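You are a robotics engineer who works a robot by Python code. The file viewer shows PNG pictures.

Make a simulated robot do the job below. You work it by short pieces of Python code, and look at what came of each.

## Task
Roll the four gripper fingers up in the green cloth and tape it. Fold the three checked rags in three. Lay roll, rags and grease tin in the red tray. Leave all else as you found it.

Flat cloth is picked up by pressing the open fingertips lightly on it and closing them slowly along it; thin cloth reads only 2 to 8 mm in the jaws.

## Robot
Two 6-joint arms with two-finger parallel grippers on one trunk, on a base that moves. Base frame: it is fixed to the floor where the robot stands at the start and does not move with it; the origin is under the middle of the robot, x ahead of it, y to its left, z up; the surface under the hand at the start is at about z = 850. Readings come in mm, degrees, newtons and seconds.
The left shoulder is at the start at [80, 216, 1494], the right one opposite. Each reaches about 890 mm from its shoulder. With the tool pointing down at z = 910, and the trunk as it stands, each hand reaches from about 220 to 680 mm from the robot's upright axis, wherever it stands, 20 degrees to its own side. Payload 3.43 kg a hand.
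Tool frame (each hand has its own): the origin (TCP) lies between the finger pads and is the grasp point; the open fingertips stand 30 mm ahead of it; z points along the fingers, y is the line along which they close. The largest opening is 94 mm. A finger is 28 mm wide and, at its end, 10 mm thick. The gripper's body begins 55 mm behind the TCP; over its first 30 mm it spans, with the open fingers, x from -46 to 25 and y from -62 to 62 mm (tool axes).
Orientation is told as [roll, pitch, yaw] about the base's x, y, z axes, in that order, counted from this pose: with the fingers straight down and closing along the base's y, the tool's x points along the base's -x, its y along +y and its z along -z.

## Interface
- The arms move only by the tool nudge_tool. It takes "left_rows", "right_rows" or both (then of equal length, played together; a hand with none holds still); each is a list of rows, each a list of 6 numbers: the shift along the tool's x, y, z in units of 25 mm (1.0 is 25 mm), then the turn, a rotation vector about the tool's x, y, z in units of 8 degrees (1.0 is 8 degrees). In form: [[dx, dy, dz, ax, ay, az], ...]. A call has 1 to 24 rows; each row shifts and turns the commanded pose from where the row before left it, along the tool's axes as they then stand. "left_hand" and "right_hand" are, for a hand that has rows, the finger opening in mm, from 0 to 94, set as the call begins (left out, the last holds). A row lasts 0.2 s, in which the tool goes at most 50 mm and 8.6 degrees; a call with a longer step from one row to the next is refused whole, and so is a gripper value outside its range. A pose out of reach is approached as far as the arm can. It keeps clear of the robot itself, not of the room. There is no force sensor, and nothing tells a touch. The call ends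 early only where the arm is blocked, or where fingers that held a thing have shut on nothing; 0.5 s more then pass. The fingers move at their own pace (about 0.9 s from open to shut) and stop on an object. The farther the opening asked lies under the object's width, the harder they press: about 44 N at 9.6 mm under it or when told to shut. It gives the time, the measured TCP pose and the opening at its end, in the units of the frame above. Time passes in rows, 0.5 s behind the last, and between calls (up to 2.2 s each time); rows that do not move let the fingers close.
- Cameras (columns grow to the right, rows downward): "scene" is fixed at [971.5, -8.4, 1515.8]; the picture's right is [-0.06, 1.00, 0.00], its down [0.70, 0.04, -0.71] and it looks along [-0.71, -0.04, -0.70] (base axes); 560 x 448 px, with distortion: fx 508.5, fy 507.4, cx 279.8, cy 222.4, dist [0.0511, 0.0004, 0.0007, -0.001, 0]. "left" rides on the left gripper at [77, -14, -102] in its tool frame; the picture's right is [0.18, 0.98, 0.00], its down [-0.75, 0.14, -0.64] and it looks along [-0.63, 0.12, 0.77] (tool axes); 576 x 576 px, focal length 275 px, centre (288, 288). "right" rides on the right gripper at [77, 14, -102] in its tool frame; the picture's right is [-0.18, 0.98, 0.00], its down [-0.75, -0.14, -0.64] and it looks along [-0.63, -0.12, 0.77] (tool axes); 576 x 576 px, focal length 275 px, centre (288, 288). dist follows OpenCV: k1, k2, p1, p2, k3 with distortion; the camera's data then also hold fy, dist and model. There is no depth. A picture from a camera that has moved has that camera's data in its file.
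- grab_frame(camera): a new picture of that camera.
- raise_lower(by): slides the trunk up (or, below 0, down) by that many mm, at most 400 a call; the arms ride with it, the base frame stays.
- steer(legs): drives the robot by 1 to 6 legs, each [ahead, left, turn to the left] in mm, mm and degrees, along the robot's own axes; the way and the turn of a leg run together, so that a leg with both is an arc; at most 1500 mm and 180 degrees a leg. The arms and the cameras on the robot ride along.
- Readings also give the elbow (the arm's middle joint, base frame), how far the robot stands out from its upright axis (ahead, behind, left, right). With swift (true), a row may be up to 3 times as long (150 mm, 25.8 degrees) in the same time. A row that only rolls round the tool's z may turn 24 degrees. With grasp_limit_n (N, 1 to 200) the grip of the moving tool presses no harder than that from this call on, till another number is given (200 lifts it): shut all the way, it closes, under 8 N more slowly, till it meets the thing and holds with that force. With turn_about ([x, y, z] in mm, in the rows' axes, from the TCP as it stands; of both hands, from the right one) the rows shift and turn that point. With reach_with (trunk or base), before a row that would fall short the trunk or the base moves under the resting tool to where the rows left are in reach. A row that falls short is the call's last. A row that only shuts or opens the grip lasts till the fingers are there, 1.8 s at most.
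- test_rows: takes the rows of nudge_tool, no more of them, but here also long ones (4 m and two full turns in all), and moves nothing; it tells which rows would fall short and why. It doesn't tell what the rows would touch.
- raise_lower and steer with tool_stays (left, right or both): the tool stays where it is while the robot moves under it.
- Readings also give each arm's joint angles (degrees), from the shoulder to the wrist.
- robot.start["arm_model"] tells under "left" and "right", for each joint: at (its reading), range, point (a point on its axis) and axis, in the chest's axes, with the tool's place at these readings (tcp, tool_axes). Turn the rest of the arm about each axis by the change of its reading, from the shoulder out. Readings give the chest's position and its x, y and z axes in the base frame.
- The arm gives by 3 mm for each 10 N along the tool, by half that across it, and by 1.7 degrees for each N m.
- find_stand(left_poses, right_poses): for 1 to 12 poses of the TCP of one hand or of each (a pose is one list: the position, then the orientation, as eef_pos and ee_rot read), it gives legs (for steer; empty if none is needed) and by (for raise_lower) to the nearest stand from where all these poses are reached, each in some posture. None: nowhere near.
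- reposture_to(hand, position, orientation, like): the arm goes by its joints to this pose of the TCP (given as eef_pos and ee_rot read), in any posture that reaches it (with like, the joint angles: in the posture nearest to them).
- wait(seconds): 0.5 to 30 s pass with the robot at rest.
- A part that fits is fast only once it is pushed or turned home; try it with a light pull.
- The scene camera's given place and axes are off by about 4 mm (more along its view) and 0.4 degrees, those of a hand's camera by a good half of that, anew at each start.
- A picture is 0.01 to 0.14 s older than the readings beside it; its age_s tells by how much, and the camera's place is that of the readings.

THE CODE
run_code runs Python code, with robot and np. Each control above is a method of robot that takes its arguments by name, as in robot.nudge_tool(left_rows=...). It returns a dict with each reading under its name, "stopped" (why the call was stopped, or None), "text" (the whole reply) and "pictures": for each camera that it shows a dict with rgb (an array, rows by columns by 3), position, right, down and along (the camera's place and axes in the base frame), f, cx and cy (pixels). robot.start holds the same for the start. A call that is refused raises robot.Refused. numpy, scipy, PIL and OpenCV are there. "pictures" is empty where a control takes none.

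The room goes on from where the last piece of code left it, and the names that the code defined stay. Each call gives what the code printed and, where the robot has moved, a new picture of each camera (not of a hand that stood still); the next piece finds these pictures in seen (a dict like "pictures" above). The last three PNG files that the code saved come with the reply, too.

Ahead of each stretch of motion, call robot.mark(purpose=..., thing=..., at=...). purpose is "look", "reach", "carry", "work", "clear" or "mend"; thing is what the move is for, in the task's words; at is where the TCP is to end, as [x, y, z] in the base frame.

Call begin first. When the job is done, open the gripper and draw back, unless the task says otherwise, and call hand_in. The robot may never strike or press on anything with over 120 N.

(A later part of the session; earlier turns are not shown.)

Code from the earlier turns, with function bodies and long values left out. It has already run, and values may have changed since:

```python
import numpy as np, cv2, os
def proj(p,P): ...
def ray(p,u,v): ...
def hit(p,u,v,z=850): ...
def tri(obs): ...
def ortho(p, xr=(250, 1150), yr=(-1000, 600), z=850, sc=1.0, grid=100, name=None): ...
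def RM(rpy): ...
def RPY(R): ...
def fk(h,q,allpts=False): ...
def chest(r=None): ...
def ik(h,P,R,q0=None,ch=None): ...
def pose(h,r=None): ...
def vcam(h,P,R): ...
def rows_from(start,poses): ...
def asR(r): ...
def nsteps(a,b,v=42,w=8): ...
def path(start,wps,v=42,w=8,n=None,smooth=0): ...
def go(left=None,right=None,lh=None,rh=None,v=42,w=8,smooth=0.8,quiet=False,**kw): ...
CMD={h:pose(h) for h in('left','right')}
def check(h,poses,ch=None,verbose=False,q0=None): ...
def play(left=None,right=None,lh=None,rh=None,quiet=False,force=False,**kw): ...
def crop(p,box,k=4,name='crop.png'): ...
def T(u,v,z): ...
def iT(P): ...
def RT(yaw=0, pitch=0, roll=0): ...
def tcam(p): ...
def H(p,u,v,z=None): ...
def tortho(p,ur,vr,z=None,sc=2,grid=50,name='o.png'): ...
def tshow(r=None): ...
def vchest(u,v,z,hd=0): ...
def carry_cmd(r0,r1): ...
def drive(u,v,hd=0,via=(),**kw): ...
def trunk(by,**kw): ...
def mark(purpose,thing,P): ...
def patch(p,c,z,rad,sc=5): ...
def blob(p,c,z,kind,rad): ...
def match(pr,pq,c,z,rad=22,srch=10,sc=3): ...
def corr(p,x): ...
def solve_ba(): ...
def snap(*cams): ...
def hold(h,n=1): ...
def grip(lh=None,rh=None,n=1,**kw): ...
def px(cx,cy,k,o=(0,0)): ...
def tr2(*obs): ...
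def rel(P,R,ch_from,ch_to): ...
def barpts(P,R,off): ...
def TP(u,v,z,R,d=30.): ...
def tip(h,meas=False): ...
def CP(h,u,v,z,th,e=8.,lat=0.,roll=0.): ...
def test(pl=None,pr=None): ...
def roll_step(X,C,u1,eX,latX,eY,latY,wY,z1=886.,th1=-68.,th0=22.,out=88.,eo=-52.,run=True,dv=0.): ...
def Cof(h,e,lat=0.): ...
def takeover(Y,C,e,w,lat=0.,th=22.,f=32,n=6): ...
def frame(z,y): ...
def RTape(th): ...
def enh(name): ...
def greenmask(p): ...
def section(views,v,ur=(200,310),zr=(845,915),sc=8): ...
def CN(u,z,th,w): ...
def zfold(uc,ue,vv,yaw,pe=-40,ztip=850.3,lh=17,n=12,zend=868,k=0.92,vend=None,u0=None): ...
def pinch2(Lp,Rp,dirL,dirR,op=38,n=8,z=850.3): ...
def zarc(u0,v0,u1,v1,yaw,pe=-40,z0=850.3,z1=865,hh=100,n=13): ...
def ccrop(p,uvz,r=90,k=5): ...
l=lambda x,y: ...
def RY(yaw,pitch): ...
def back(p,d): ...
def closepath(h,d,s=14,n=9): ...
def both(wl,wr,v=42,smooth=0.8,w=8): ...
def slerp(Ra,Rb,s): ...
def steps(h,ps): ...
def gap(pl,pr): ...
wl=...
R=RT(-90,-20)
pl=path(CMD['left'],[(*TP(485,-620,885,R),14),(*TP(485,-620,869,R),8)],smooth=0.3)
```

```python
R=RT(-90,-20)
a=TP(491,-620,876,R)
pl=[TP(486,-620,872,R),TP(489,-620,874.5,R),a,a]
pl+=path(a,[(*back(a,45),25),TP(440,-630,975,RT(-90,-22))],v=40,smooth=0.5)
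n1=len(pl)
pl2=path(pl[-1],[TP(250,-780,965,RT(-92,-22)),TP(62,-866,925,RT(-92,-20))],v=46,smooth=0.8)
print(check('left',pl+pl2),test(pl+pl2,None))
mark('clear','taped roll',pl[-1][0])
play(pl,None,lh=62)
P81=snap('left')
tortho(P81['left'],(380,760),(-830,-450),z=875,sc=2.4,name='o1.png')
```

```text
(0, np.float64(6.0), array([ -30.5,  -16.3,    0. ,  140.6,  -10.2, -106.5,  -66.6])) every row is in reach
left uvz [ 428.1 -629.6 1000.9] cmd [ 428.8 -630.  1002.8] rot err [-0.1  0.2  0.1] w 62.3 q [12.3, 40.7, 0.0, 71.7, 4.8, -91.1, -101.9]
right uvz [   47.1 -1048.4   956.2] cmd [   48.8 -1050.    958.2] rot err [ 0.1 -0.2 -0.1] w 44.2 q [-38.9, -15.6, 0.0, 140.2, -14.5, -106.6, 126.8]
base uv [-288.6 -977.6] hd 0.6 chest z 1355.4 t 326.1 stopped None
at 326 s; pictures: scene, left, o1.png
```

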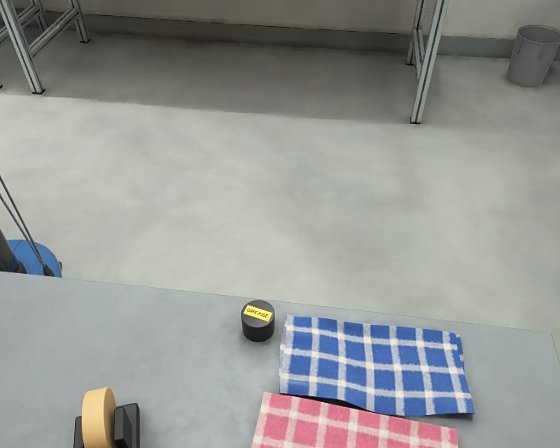

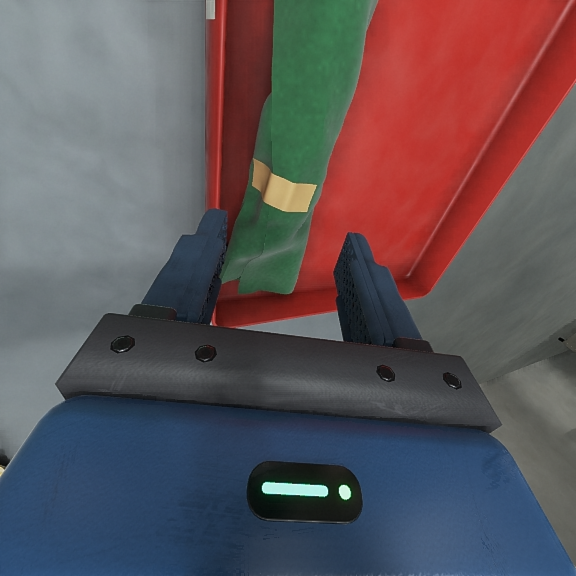

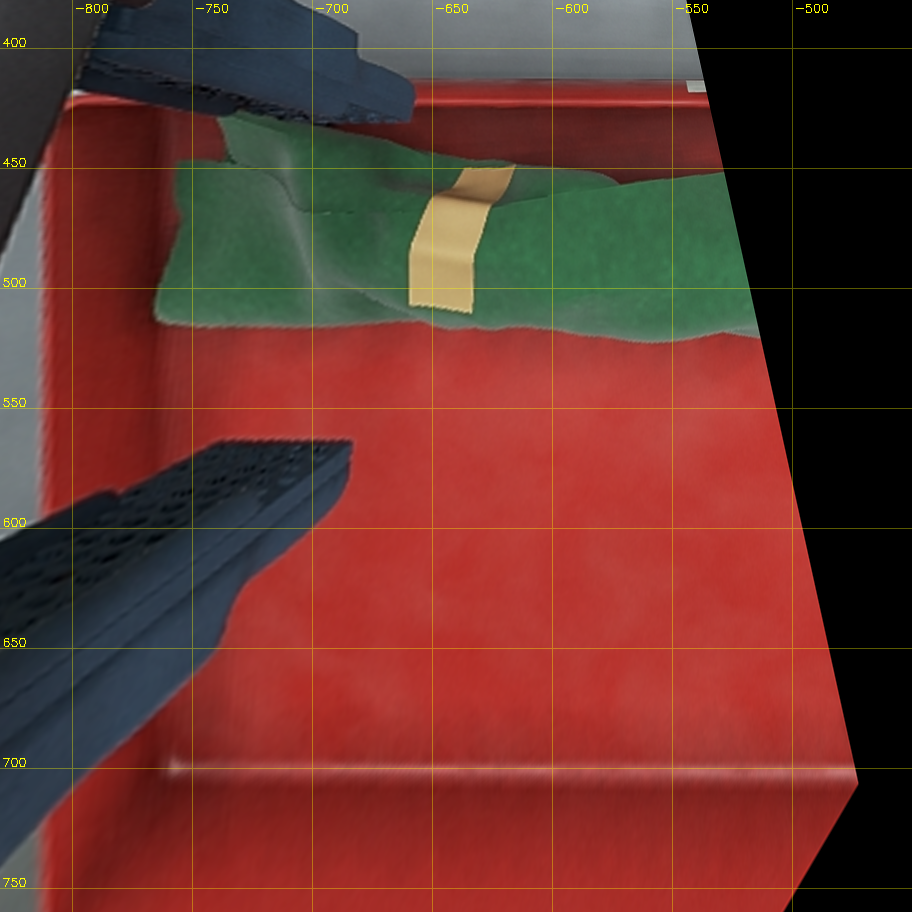

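```python
mark('reach','yellow checked rag',TP(50,-868,852,RT(-93,-5))[0])
play(pl2,None,lh=46)
P82=snap('left','right')
tortho(P82['left'],(-20,220),(-1120,-790),z=856,sc=3,grid=20,name='o1.png')
tortho(P82['right'],(-20,220),(-1120,-790),z=856,sc=3,grid=20,name='o2.png')
```

```text
left uvz [  50.3 -865.4  952.3] cmd [  51.7 -866.   953.2] rot err [-0.2  0.2 -0.2] w 46.3 q [-30.5, -16.7, 0.0, 140.8, -9.9, -106.3, -66.7]
right uvz [   46.8 -1048.3   956.4] cmd [   48.8 -1050.    958.2] rot err [ 0.1 -0.2 -0.1] w 44.2 q [-38.9, -15.6, 0.0, 140.2, -14.5, -106.6, 126.8]
base uv [-288.6 -977.6] hd 0.6 chest z 1355.4 t 329.1 stopped None
at 329 s; pictures: scene, left, o1.png, o2.png
```

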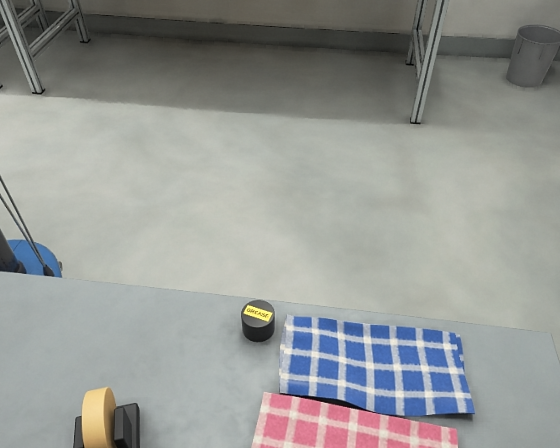

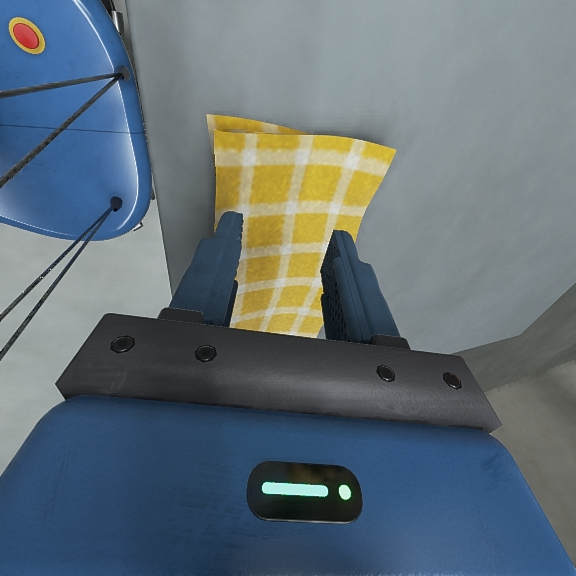

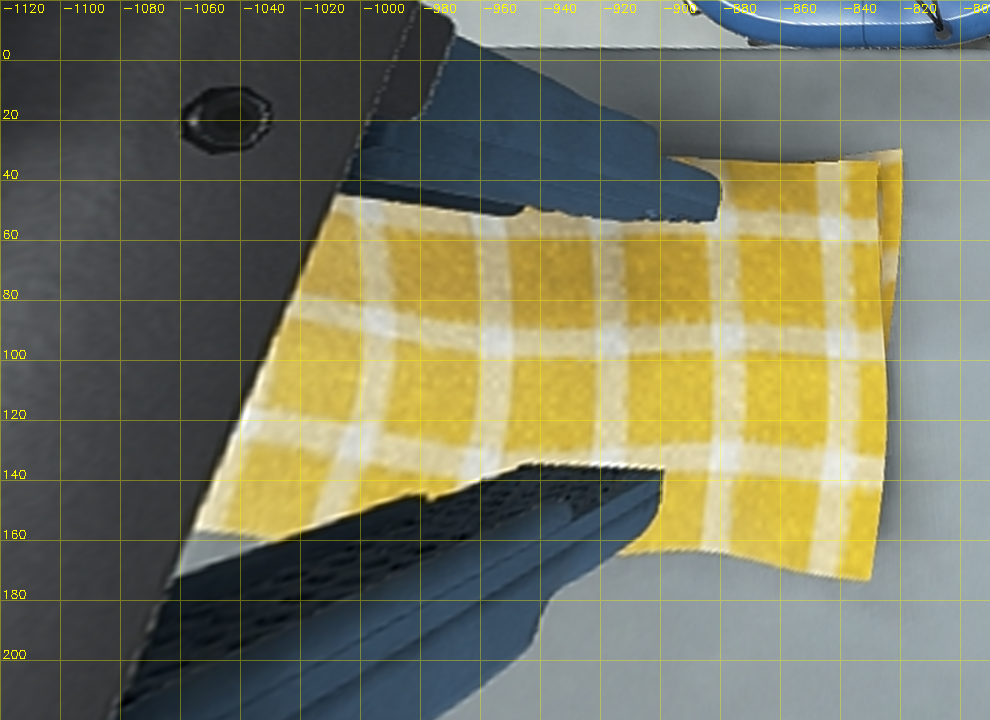

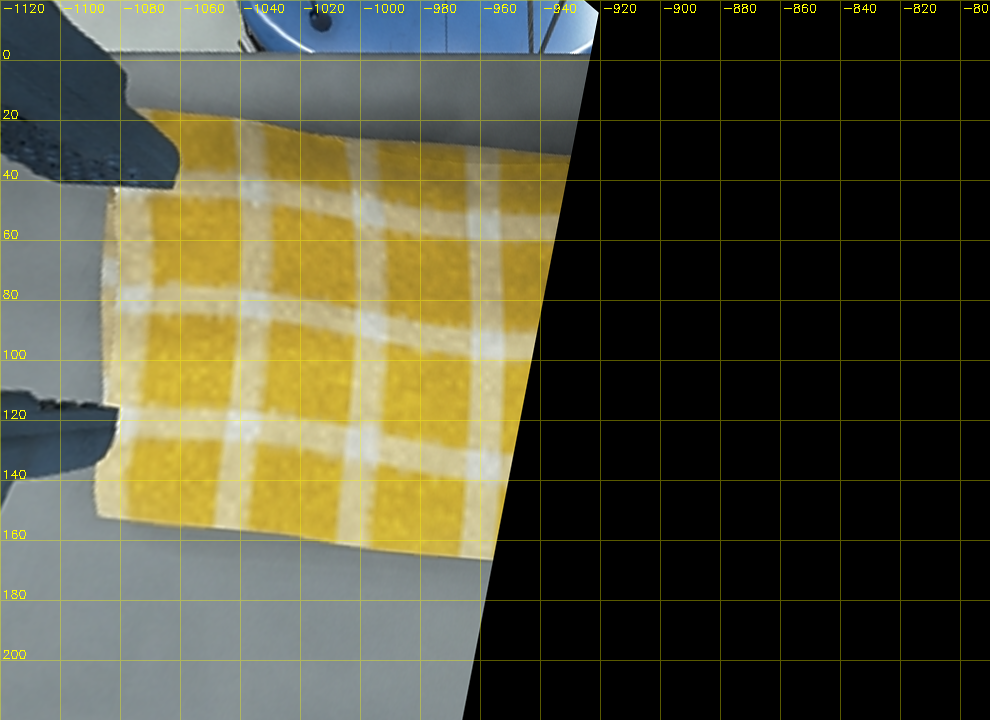

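```python
RA=RT(-92,-2); RB=RT(-96,-2)
wl=[TP(51,-866,885,RT(-92,-9)),(*TP(50,-866,862,RT(-92,-3)),16),(*TP(50,-866,852,RA),5)]
wr=[TP(40,-1044,885,RT(-96,-9)),(*TP(37,-1044,862,RT(-96,-3)),16),(*TP(37,-1044,852,RB),5)]
pl,pr=both(wl,wr,smooth=0.4)
print(gap(pl,pr),check('left',pl),check('right',pr),test(pl,pr))
play(pl,pr,lh=42,rh=41,grasp_limit_n=20)
print(tip('left',True),tip('right',True))
P83=snap('left','right')
crop(P83['left'],(170,90,410,330),4,'a.png'); crop(P83['right'],(170,90,410,330),4,'b.png')
```

```text
[110, 108, 108, 108, 108, 108] (0, np.float64(2.4), array([ -24.3,  -11.4,    0. ,  125.1,   -0.9, -111.9,  -68.8])) (0, np.float64(2.1), array([ -31.6,  -11.2,    0. ,  124.9,   -1.1, -112. ,  127.8])) every row is in reach
left uvz [  47.2 -866.1  881.8] cmd [  49. -866.  882.] rot err [-0.3 -0.1 -0.2] w 42.2 q [-24.3, -11.8, 0.0, 125.4, -0.6, -111.6, -68.8]
right uvz [   34.  -1042.2   881.9] cmd [   36. -1044.   882.] rot err [ 0.  -0.4 -0.1] w 41.2 q [-32.3, -11.5, 0.0, 125.2, -1.4, -111.7, 128.6]
base uv [-288.6 -977.6] hd 0.6 chest z 1355.5 t 330.8 stopped None
[  48.28240152 -866.2792681   851.82033083] [   35.21991347 -1042.14404299   851.92672597]
at 331 s; pictures: scene, right, left, a.png, b.png
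```

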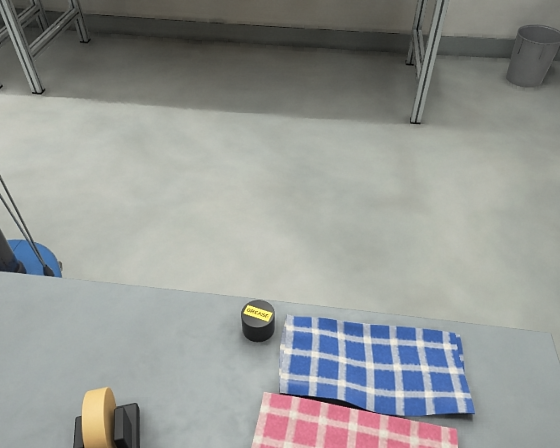

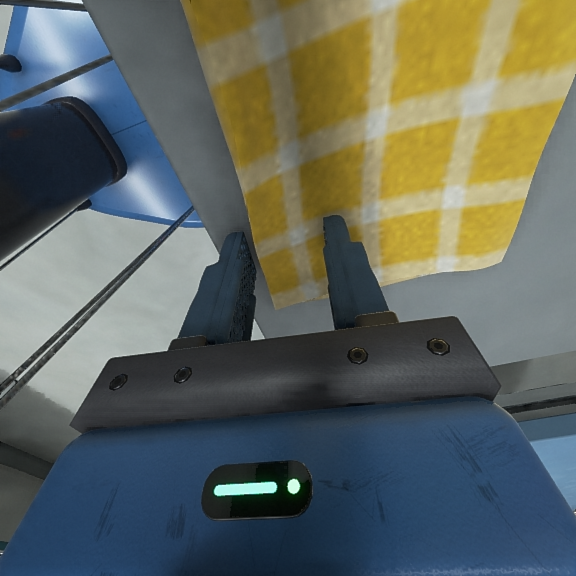

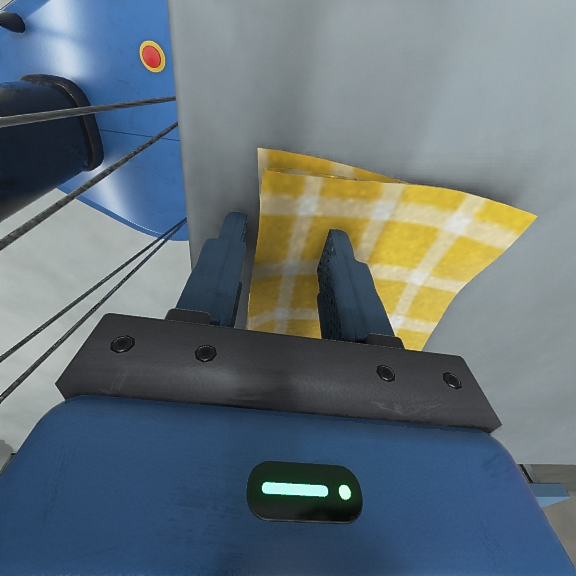

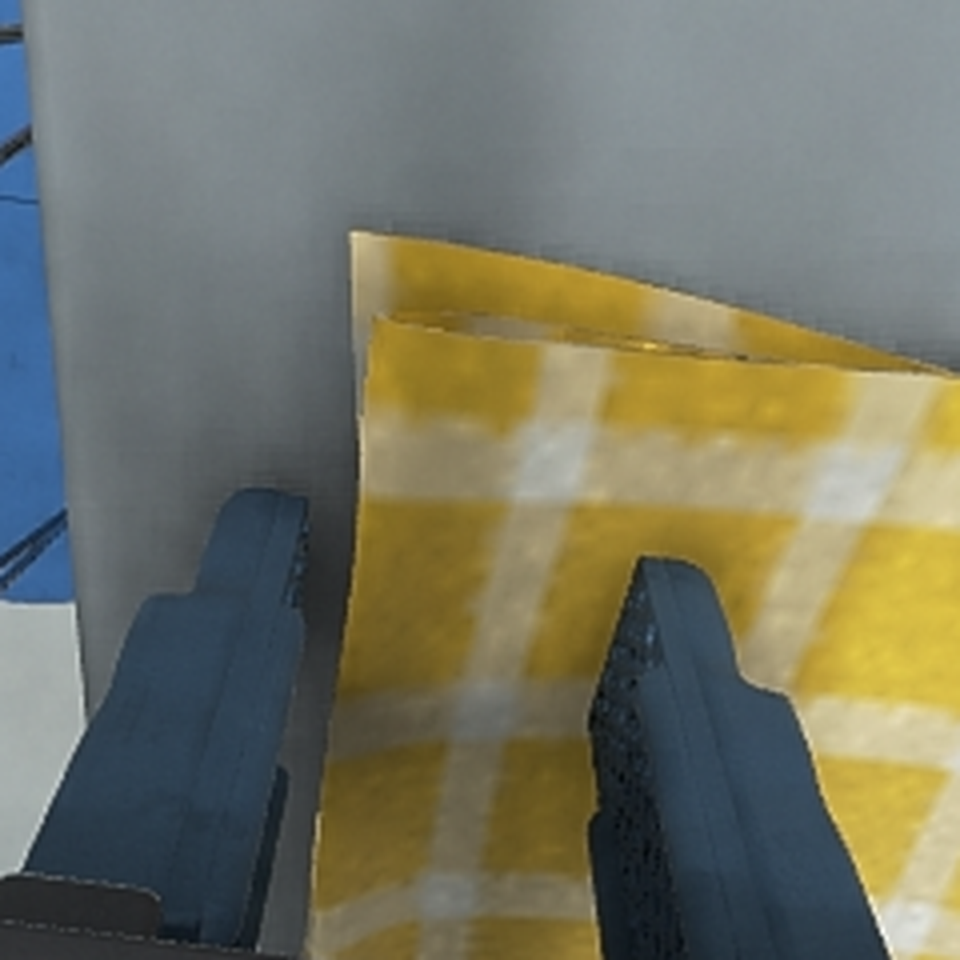

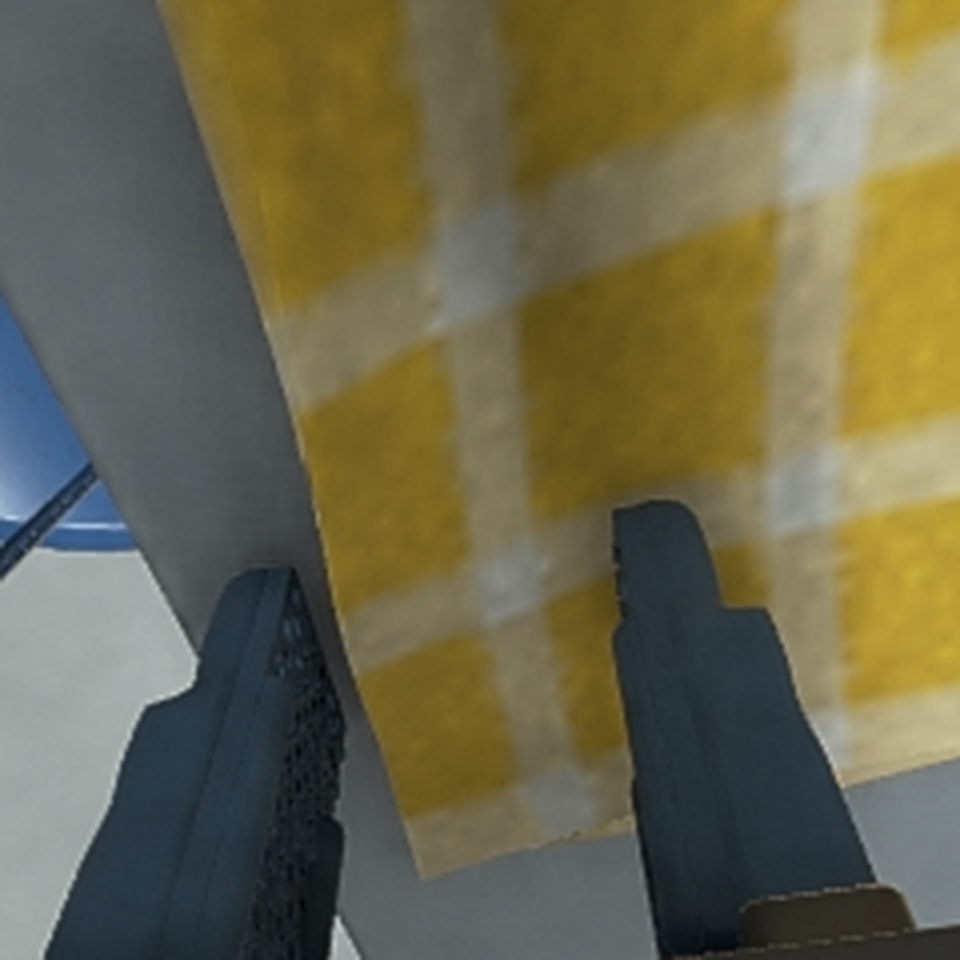

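```python
def scoop(h,yaw,s=19,z=851.3,n=9,p0=-2.3,p1=-7,nk=6.4):
    t0=tip(h); a=np.radians(yaw+90); d=np.array([np.cos(a),np.sin(a)])
    prof=np.clip((np.arange(1,n+1)-0.3)/nk,0,1)
    return [TP(t0[0]+d[0]*s*k,t0[1]+d[1]*s*k,z,RT(yaw,p0+(p1-p0)*k**1.6)) for k in prof]
pl=scoop('left',-92); pr=scoop('right',-96)
print(test(pl,pr))
play(pl,pr,lh=0,rh=0,grasp_limit_n=20)
P84=snap('left','right')
crop(P84['left'],(170,90,410,330),4,'a.png'); crop(P84['right'],(170,90,410,330),4,'b.png')
```

```text
every row is in reach
left uvz [  62.9 -866.9  881.7] cmd [  65.3 -866.7  881.1] rot err [-0.2  0.1 -0.3] w 10.7 q [-24.5, -12.0, 0.0, 125.3, -2.6, -106.9, -69.3]
right uvz [   50.7 -1043.8   882.5] cmd [   52.2 -1046.    881.1] rot err [ 0.1 -0.3  0.1] w 5.9 q [-32.0, -11.8, 0.0, 125.2, -3.9, -107.3, 127.3]
base uv [-288.4 -977.7] hd 0.6 chest z 1355.4 t 333.1 stopped None
at 333 s; pictures: scene, right, left, a.png, b.png
```

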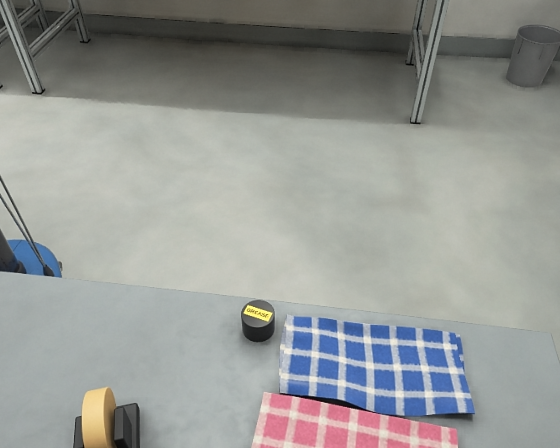

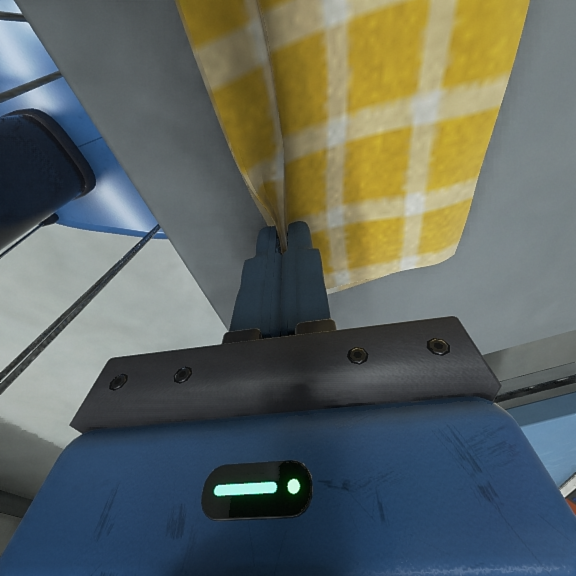

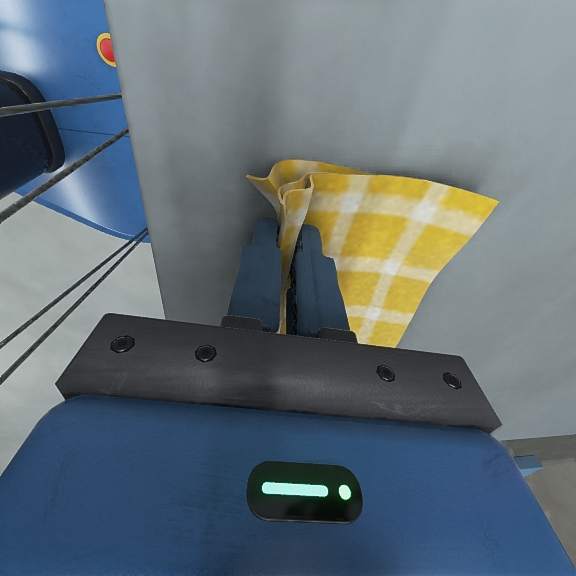

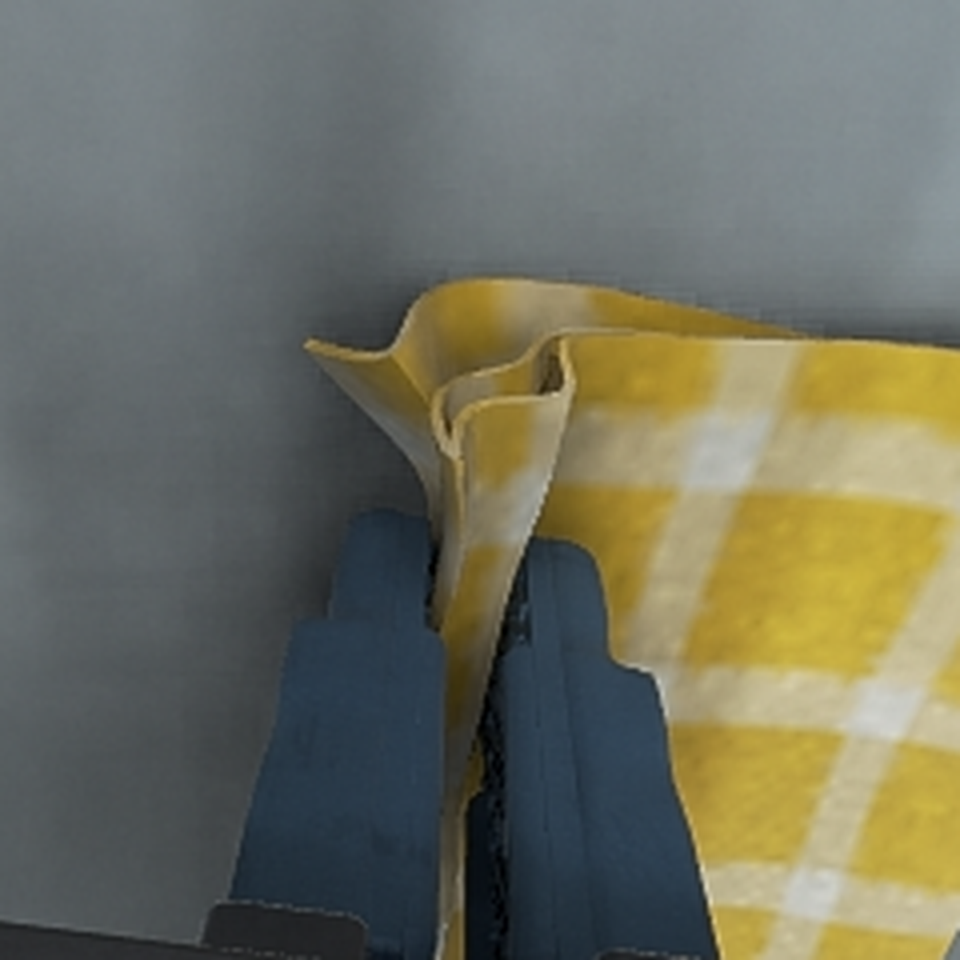

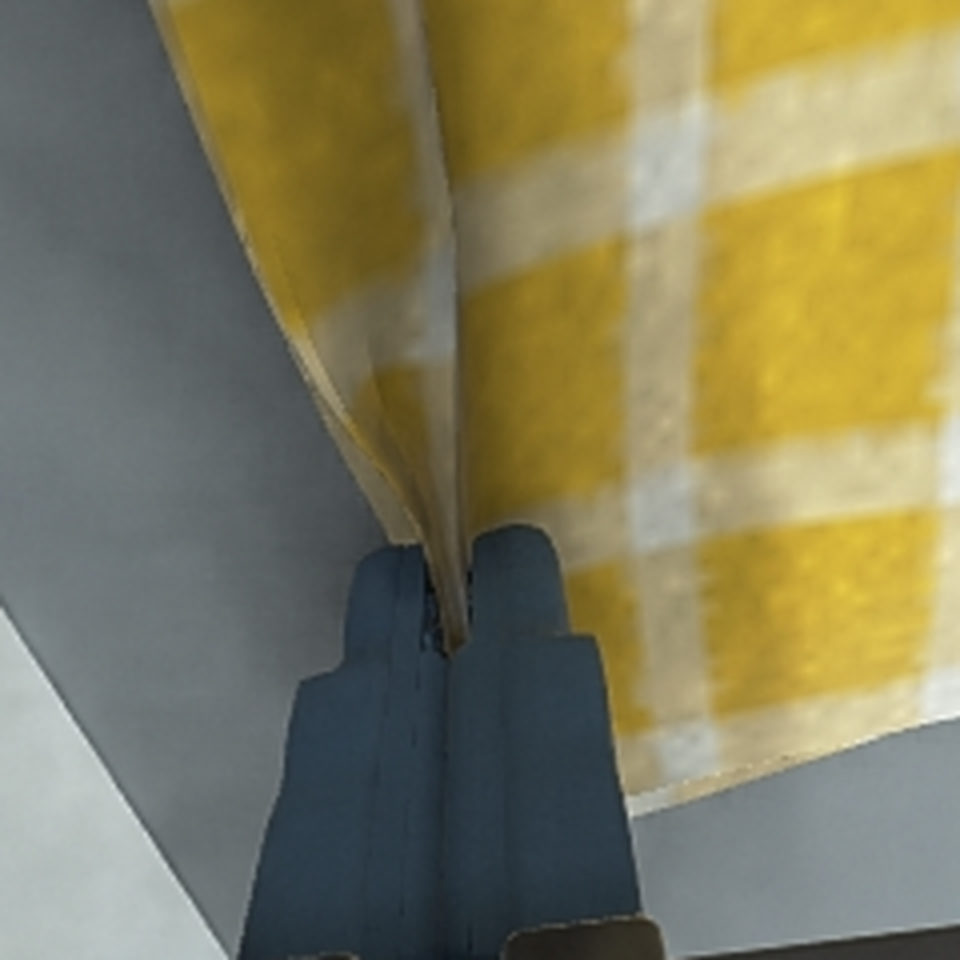

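```python
l0=tip('left'); r0=tip('right')
wl=[(*TP(l0[0]+2,l0[1],862,RT(-92,-9)),6),(*TP(l0[0]+14,l0[1],900,RT(-92,-16)),14)]
wr=[(*TP(r0[0]+2,r0[1],862,RT(-96,-9)),6),(*TP(r0[0]+14,r0[1],900,RT(-96,-16)),14)]
pl,pr=both(wl,wr,smooth=0.4)
print(check('left',pl),check('right',pr),test(pl,pr))
mark('carry','yellow checked rag',TP(605,-556,866,RT(-90,-32))[0])
play(pl,pr)
P85=snap('left','right')
crop(P85['left'],(170,90,410,330),4,'a.png'); crop(P85['right'],(130,0,450,320),3,'b.png')
```

```text
(0, np.float64(8.1), array([ -26.5,  -12.4,    0. ,  133.4,   -7.2, -106.5,  -69.1])) (0, np.float64(7.4), array([ -34. ,  -12.1,    0. ,  133.2,   -9.4, -107.6,  126.8])) every row is in reach
left uvz [  72.9 -866.7  928.1] cmd [  74.7 -866.7  928.8] rot err [-0.1  0.1 -0.3] w 10.5 q [-26.7, -12.8, 0.0, 133.8, -7.0, -106.4, -69.1]
right uvz [   59.7 -1043.6   927.6] cmd [   61.6 -1046.    928.8] rot err [-0.1  0.1 -0.1] w 4.7 q [-35.0, -12.3, 0.0, 133.2, -9.8, -107.7, 127.7]
base uv [-288.6 -977.6] hd 0.6 chest z 1355.4 t 334.9 stopped None
at 335 s; pictures: scene, right, left, a.png, b.png
```

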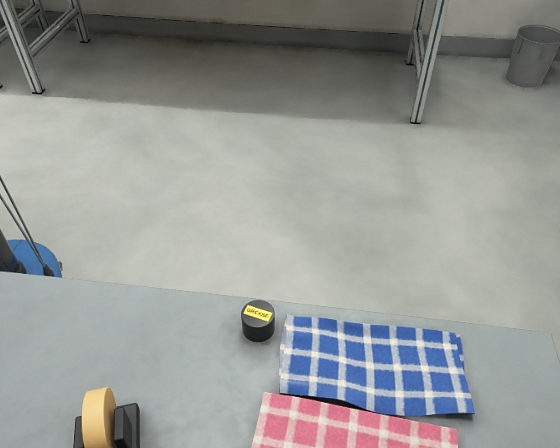

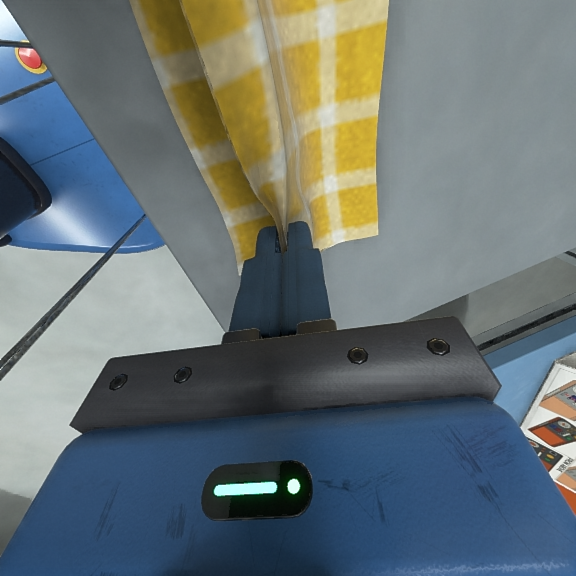

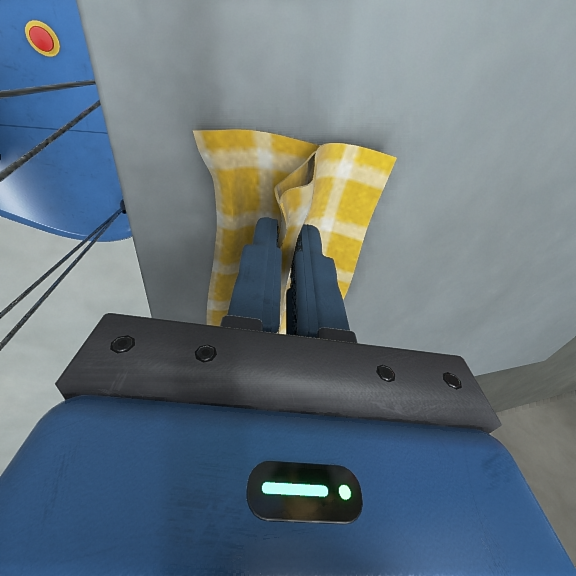

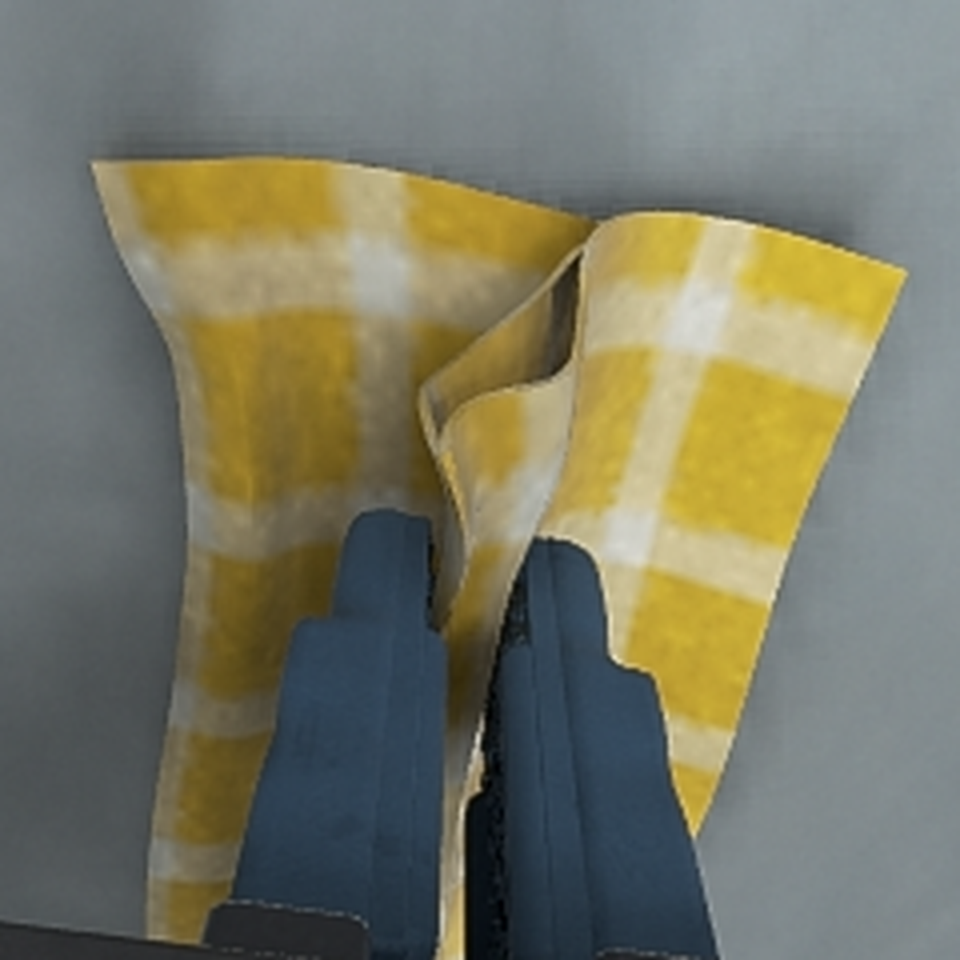

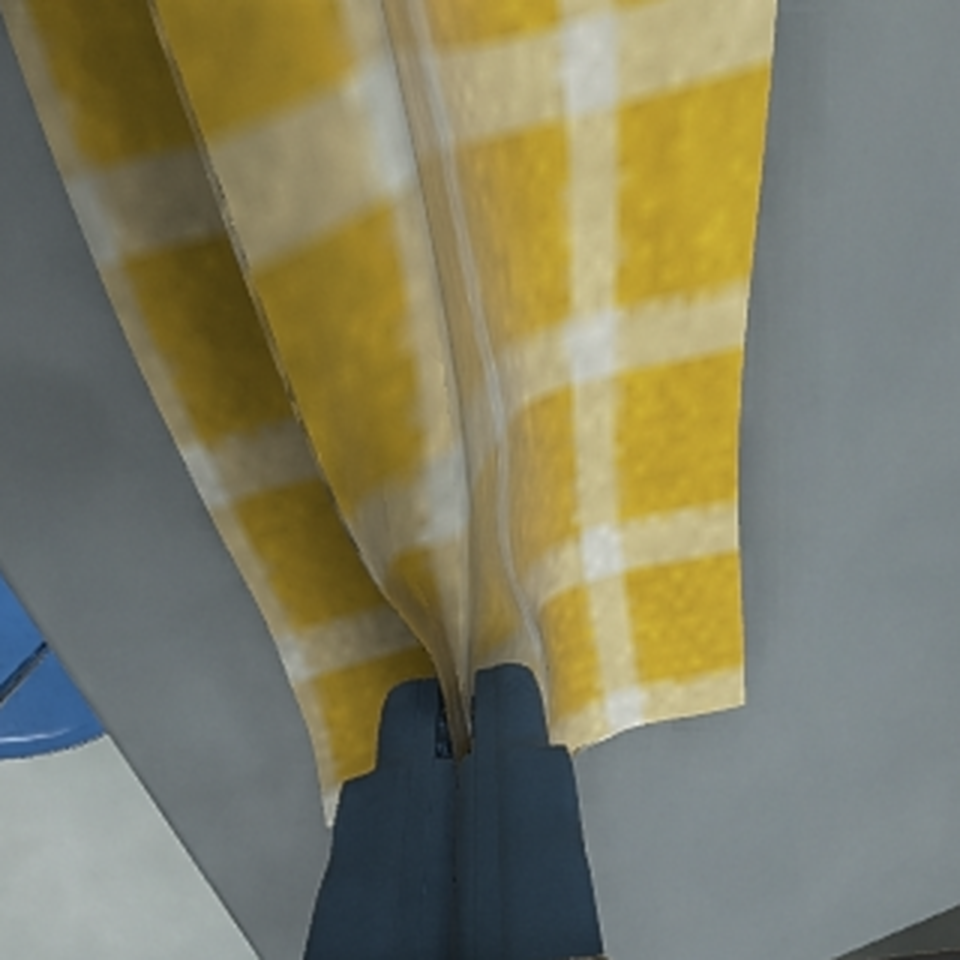

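```python
RL=lambda p:RT(-88,p); RRt=lambda p:RT(-92,p)
prof=[(150,985,-36),(290,1090,-48),(459,1172,-50)]
wl=[TP(u+6*(i==0),-867,z,RL(p)) for i,(u,z,p) in enumerate(prof)]; wr=[TP(u-2*(i==0),-1046,z,RRt(p)) for i,(u,z,p) in enumerate(prof)]
pl,pr=both(wl,wr,v=36)
print(len(pl),check('left',pl),check('right',pr),test(pl,pr))
cT=vchest(-193,-663,1355)
for u,z,p in[(555,1172,-50),(555,1105,-50),(620,1040,-50),(685,975,-52),(650,960,-46),(600,920,-38),(567,868,-30)]:
    print(u,z,ik('left',*TP(u,-552,z,RL(p)),ch=cT,q0=[-10,50,0,50,0,-50,-80]))
```

```text
13 (0, np.float64(7.8), array([-13.4,  40.5,   0. ,  99.3,  -9.7, -90.5, -79.9])) (0, np.float64(8.6), array([-15.9,  40.9,   0. ,  98.5, -12.6, -90.6, 102.7])) every row is in reach
555 1172 (array([-12.2,  40.5,   0. ,  99.4,  -9.3, -90.6, -80.2]), 0.0)
555 1105 (array([-12.2,  33.9,   0. ,  97.2,  -9.4, -81.9, -78.8]), 0.0)
620 1040 (array([-10.8,  38.6,   0. ,  75.5,  -9.1, -64.9, -77.2]), 0.0)
685 975 (array([ -9.7,  49.8,   0. ,  41.5, -11.9, -40.3, -72.9]), 0.0)
650 960 (array([-10. ,  44.6,   0. ,  52.1,  -9.2, -51.5, -75.2]), 0.0)
600 920 (array([-10.5,  38.7,   0. ,  59.6,  -7.4, -61. , -76.1]), 0.0)
567 868 (array([-10.6,  37.6,   0. ,  55.6,  -5.9, -63.8, -76.2]), 0.0)
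at 335 s; pictures: scene
```

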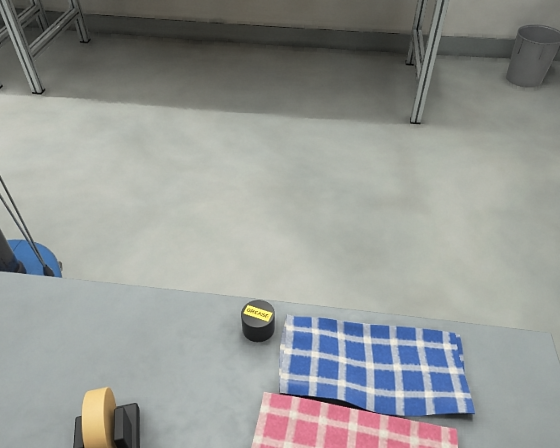

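```python
mark('carry','yellow checked rag',TP(567,-552,868,RL(-30))[0])
play(pl,pr)
P86=snap('left','right')
```

```text
left uvz [ 436.6 -866.3 1189. ] cmd [ 436.  -867.  1191.3] rot err [ 0.1  0.5 -0.3] w 9.6 q [-13.2, 40.5, 0.0, 99.4, -9.3, -91.0, -80.1]
right uvz [  436.1 -1045.3  1188.9] cmd [  436.  -1046.   1191.3] rot err [0.1 0.2 0.1] w 4.5 q [-16.0, 40.7, 0.0, 98.8, -12.6, -90.7, 102.8]
base uv [-288.5 -977.6] hd 0.6 chest z 1355.3 t 338.2 stopped None
at 339 s; pictures: scene, right, left
```

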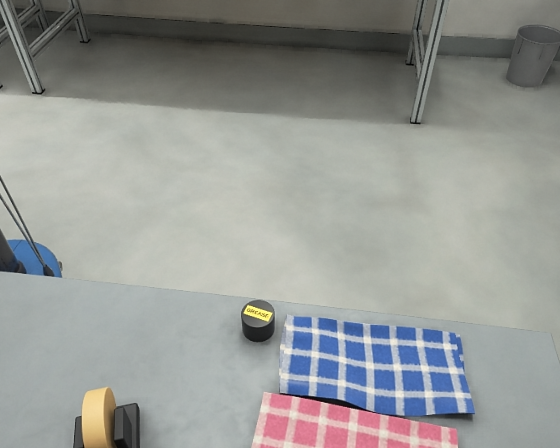

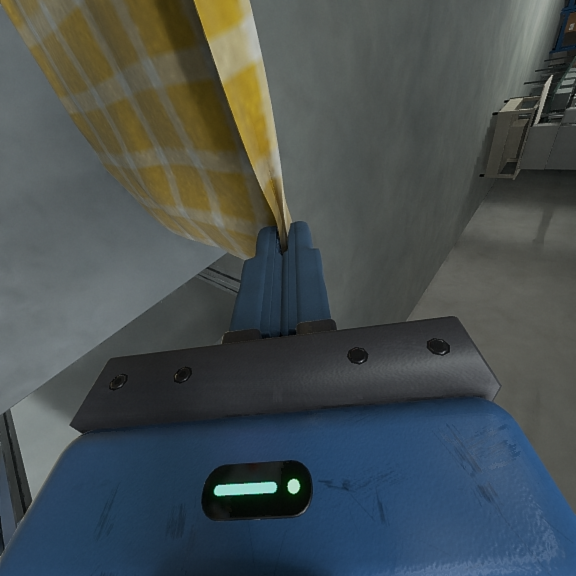

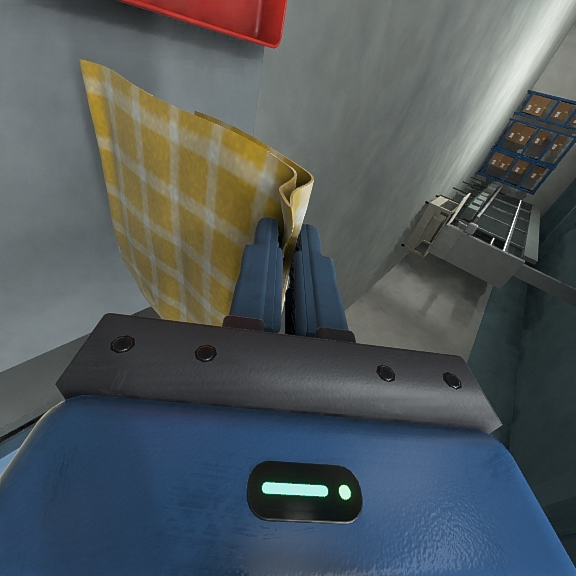

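```python
for z in(915,930,945,960): print(z,H(P86['left'],80,60,z).round(),H(P86['left'],120,250,z).round(),H(P86['right'],170,232,z).round(),H(P86['right'],90,150,z).round())
drive(-194,-662,0)
P87=snap('left','right')
```

```text
915 [ 468. -830.  915.] [  470. -1025.   915.] [  494. -1103.   915.] [ 463. -991.  915.]
930 [ 463. -828.  930.] [  464. -1015.   930.] [  489. -1098.   930.] [ 459. -990.  930.]
945 [ 457. -826.  945.] [  458. -1004.   945.] [  483. -1092.   945.] [ 455. -989.  945.]
960 [ 452. -824.  960.] [ 453. -993.  960.] [  478. -1086.   960.] [ 451. -988.  960.]
[[96.20019730857233, 315.1205042609315, -0.6000000000000005]]
left uvz [ 527.6 -561.  1188.8] cmd [ 527.5 -561.6 1191.6] rot err [ 0.   0.4 -0.2] w 9.6 q [-13.3, 40.3, 0.0, 99.6, -9.4, -90.9, -80.1]
right uvz [ 525.6 -739.6 1189.6] cmd [ 526.  -740.6 1191.9] rot err [0.1 0.1 0.1] w 4.5 q [-16.1, 40.7, 0.0, 98.9, -12.7, -90.8, 102.8]
base uv [-192.7 -662.1] hd 0.2 chest z 1355.4 t 344.3 stopped None
at 345 s; pictures: scene, right, left
```

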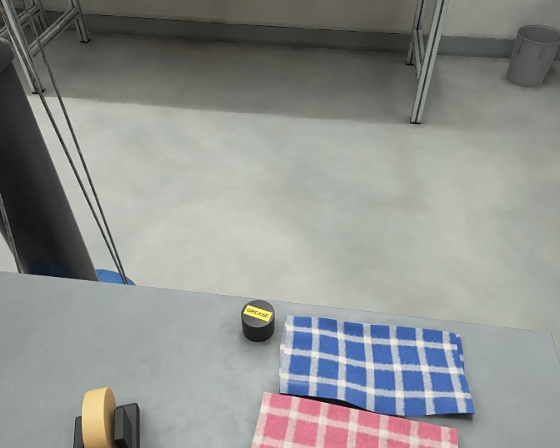

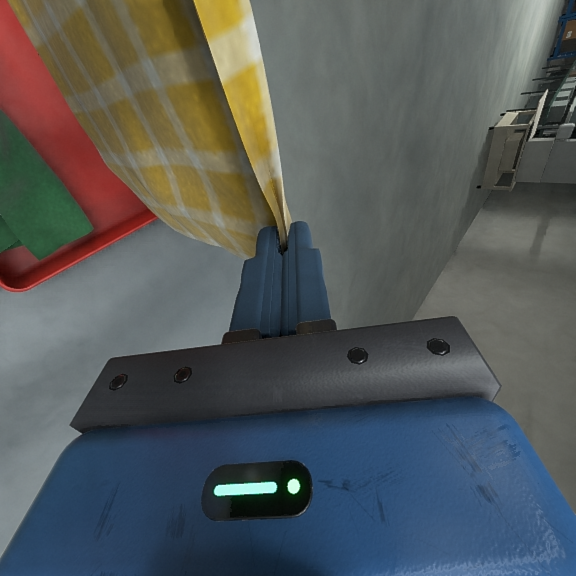

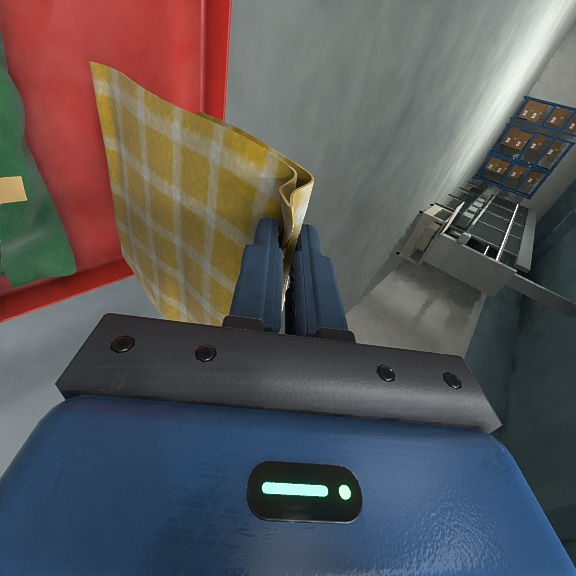

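```python
prof=[(543,1105,-50),(552,1078,-50),(625,1018,-50),(690,968,-50)]
wl=[TP(u+2,-541,z,RL(p)) for (u,z,p) in prof]; wr=[TP(u-2,-720,z,RRt(p)) for (u,z,p) in prof]
pl,pr=both(wl,wr,v=26,smooth=0.6)
print(len(pl),check('left',pl),check('right',pr),test(pl,pr))
play(pl,pr)
P88=snap('left','right')
tortho(P88['left'],(440,760),(-820,-440),z=856,sc=2.6,grid=20,name='o1.png')
tortho(P88['right'],(440,760),(-820,-440),z=856,sc=2.6,grid=20,name='o2.png')
```

```text
11 (0, np.float64(26.9), array([ -8.8,  54.2,   0. ,  32.7, -10.8, -37.7, -73.9])) (0, np.float64(22.1), array([-14.2,  58.4,   0. ,  24.1, -19.3, -34.9, 117.4])) every row is in reach
left uvz [ 668.1 -542.2  984.7] cmd [ 669.  -541.   987.3] rot err [ 0.   0.3 -0.2] w 9.6 q [-8.7, 54.2, 0.0, 32.4, -10.4, -37.6, -74.4]
right uvz [ 663.4 -720.   985. ] cmd [ 665.  -720.   987.3] rot err [ 0.2  0.2 -0. ] w 4.5 q [-14.3, 58.2, 0.0, 24.3, -19.3, -35.0, 117.6]
base uv [-192.6 -662.4] hd 0.2 chest z 1355.4 t 348.8 stopped None
at 349 s; pictures: scene, right, left, o1.png, o2.png
```

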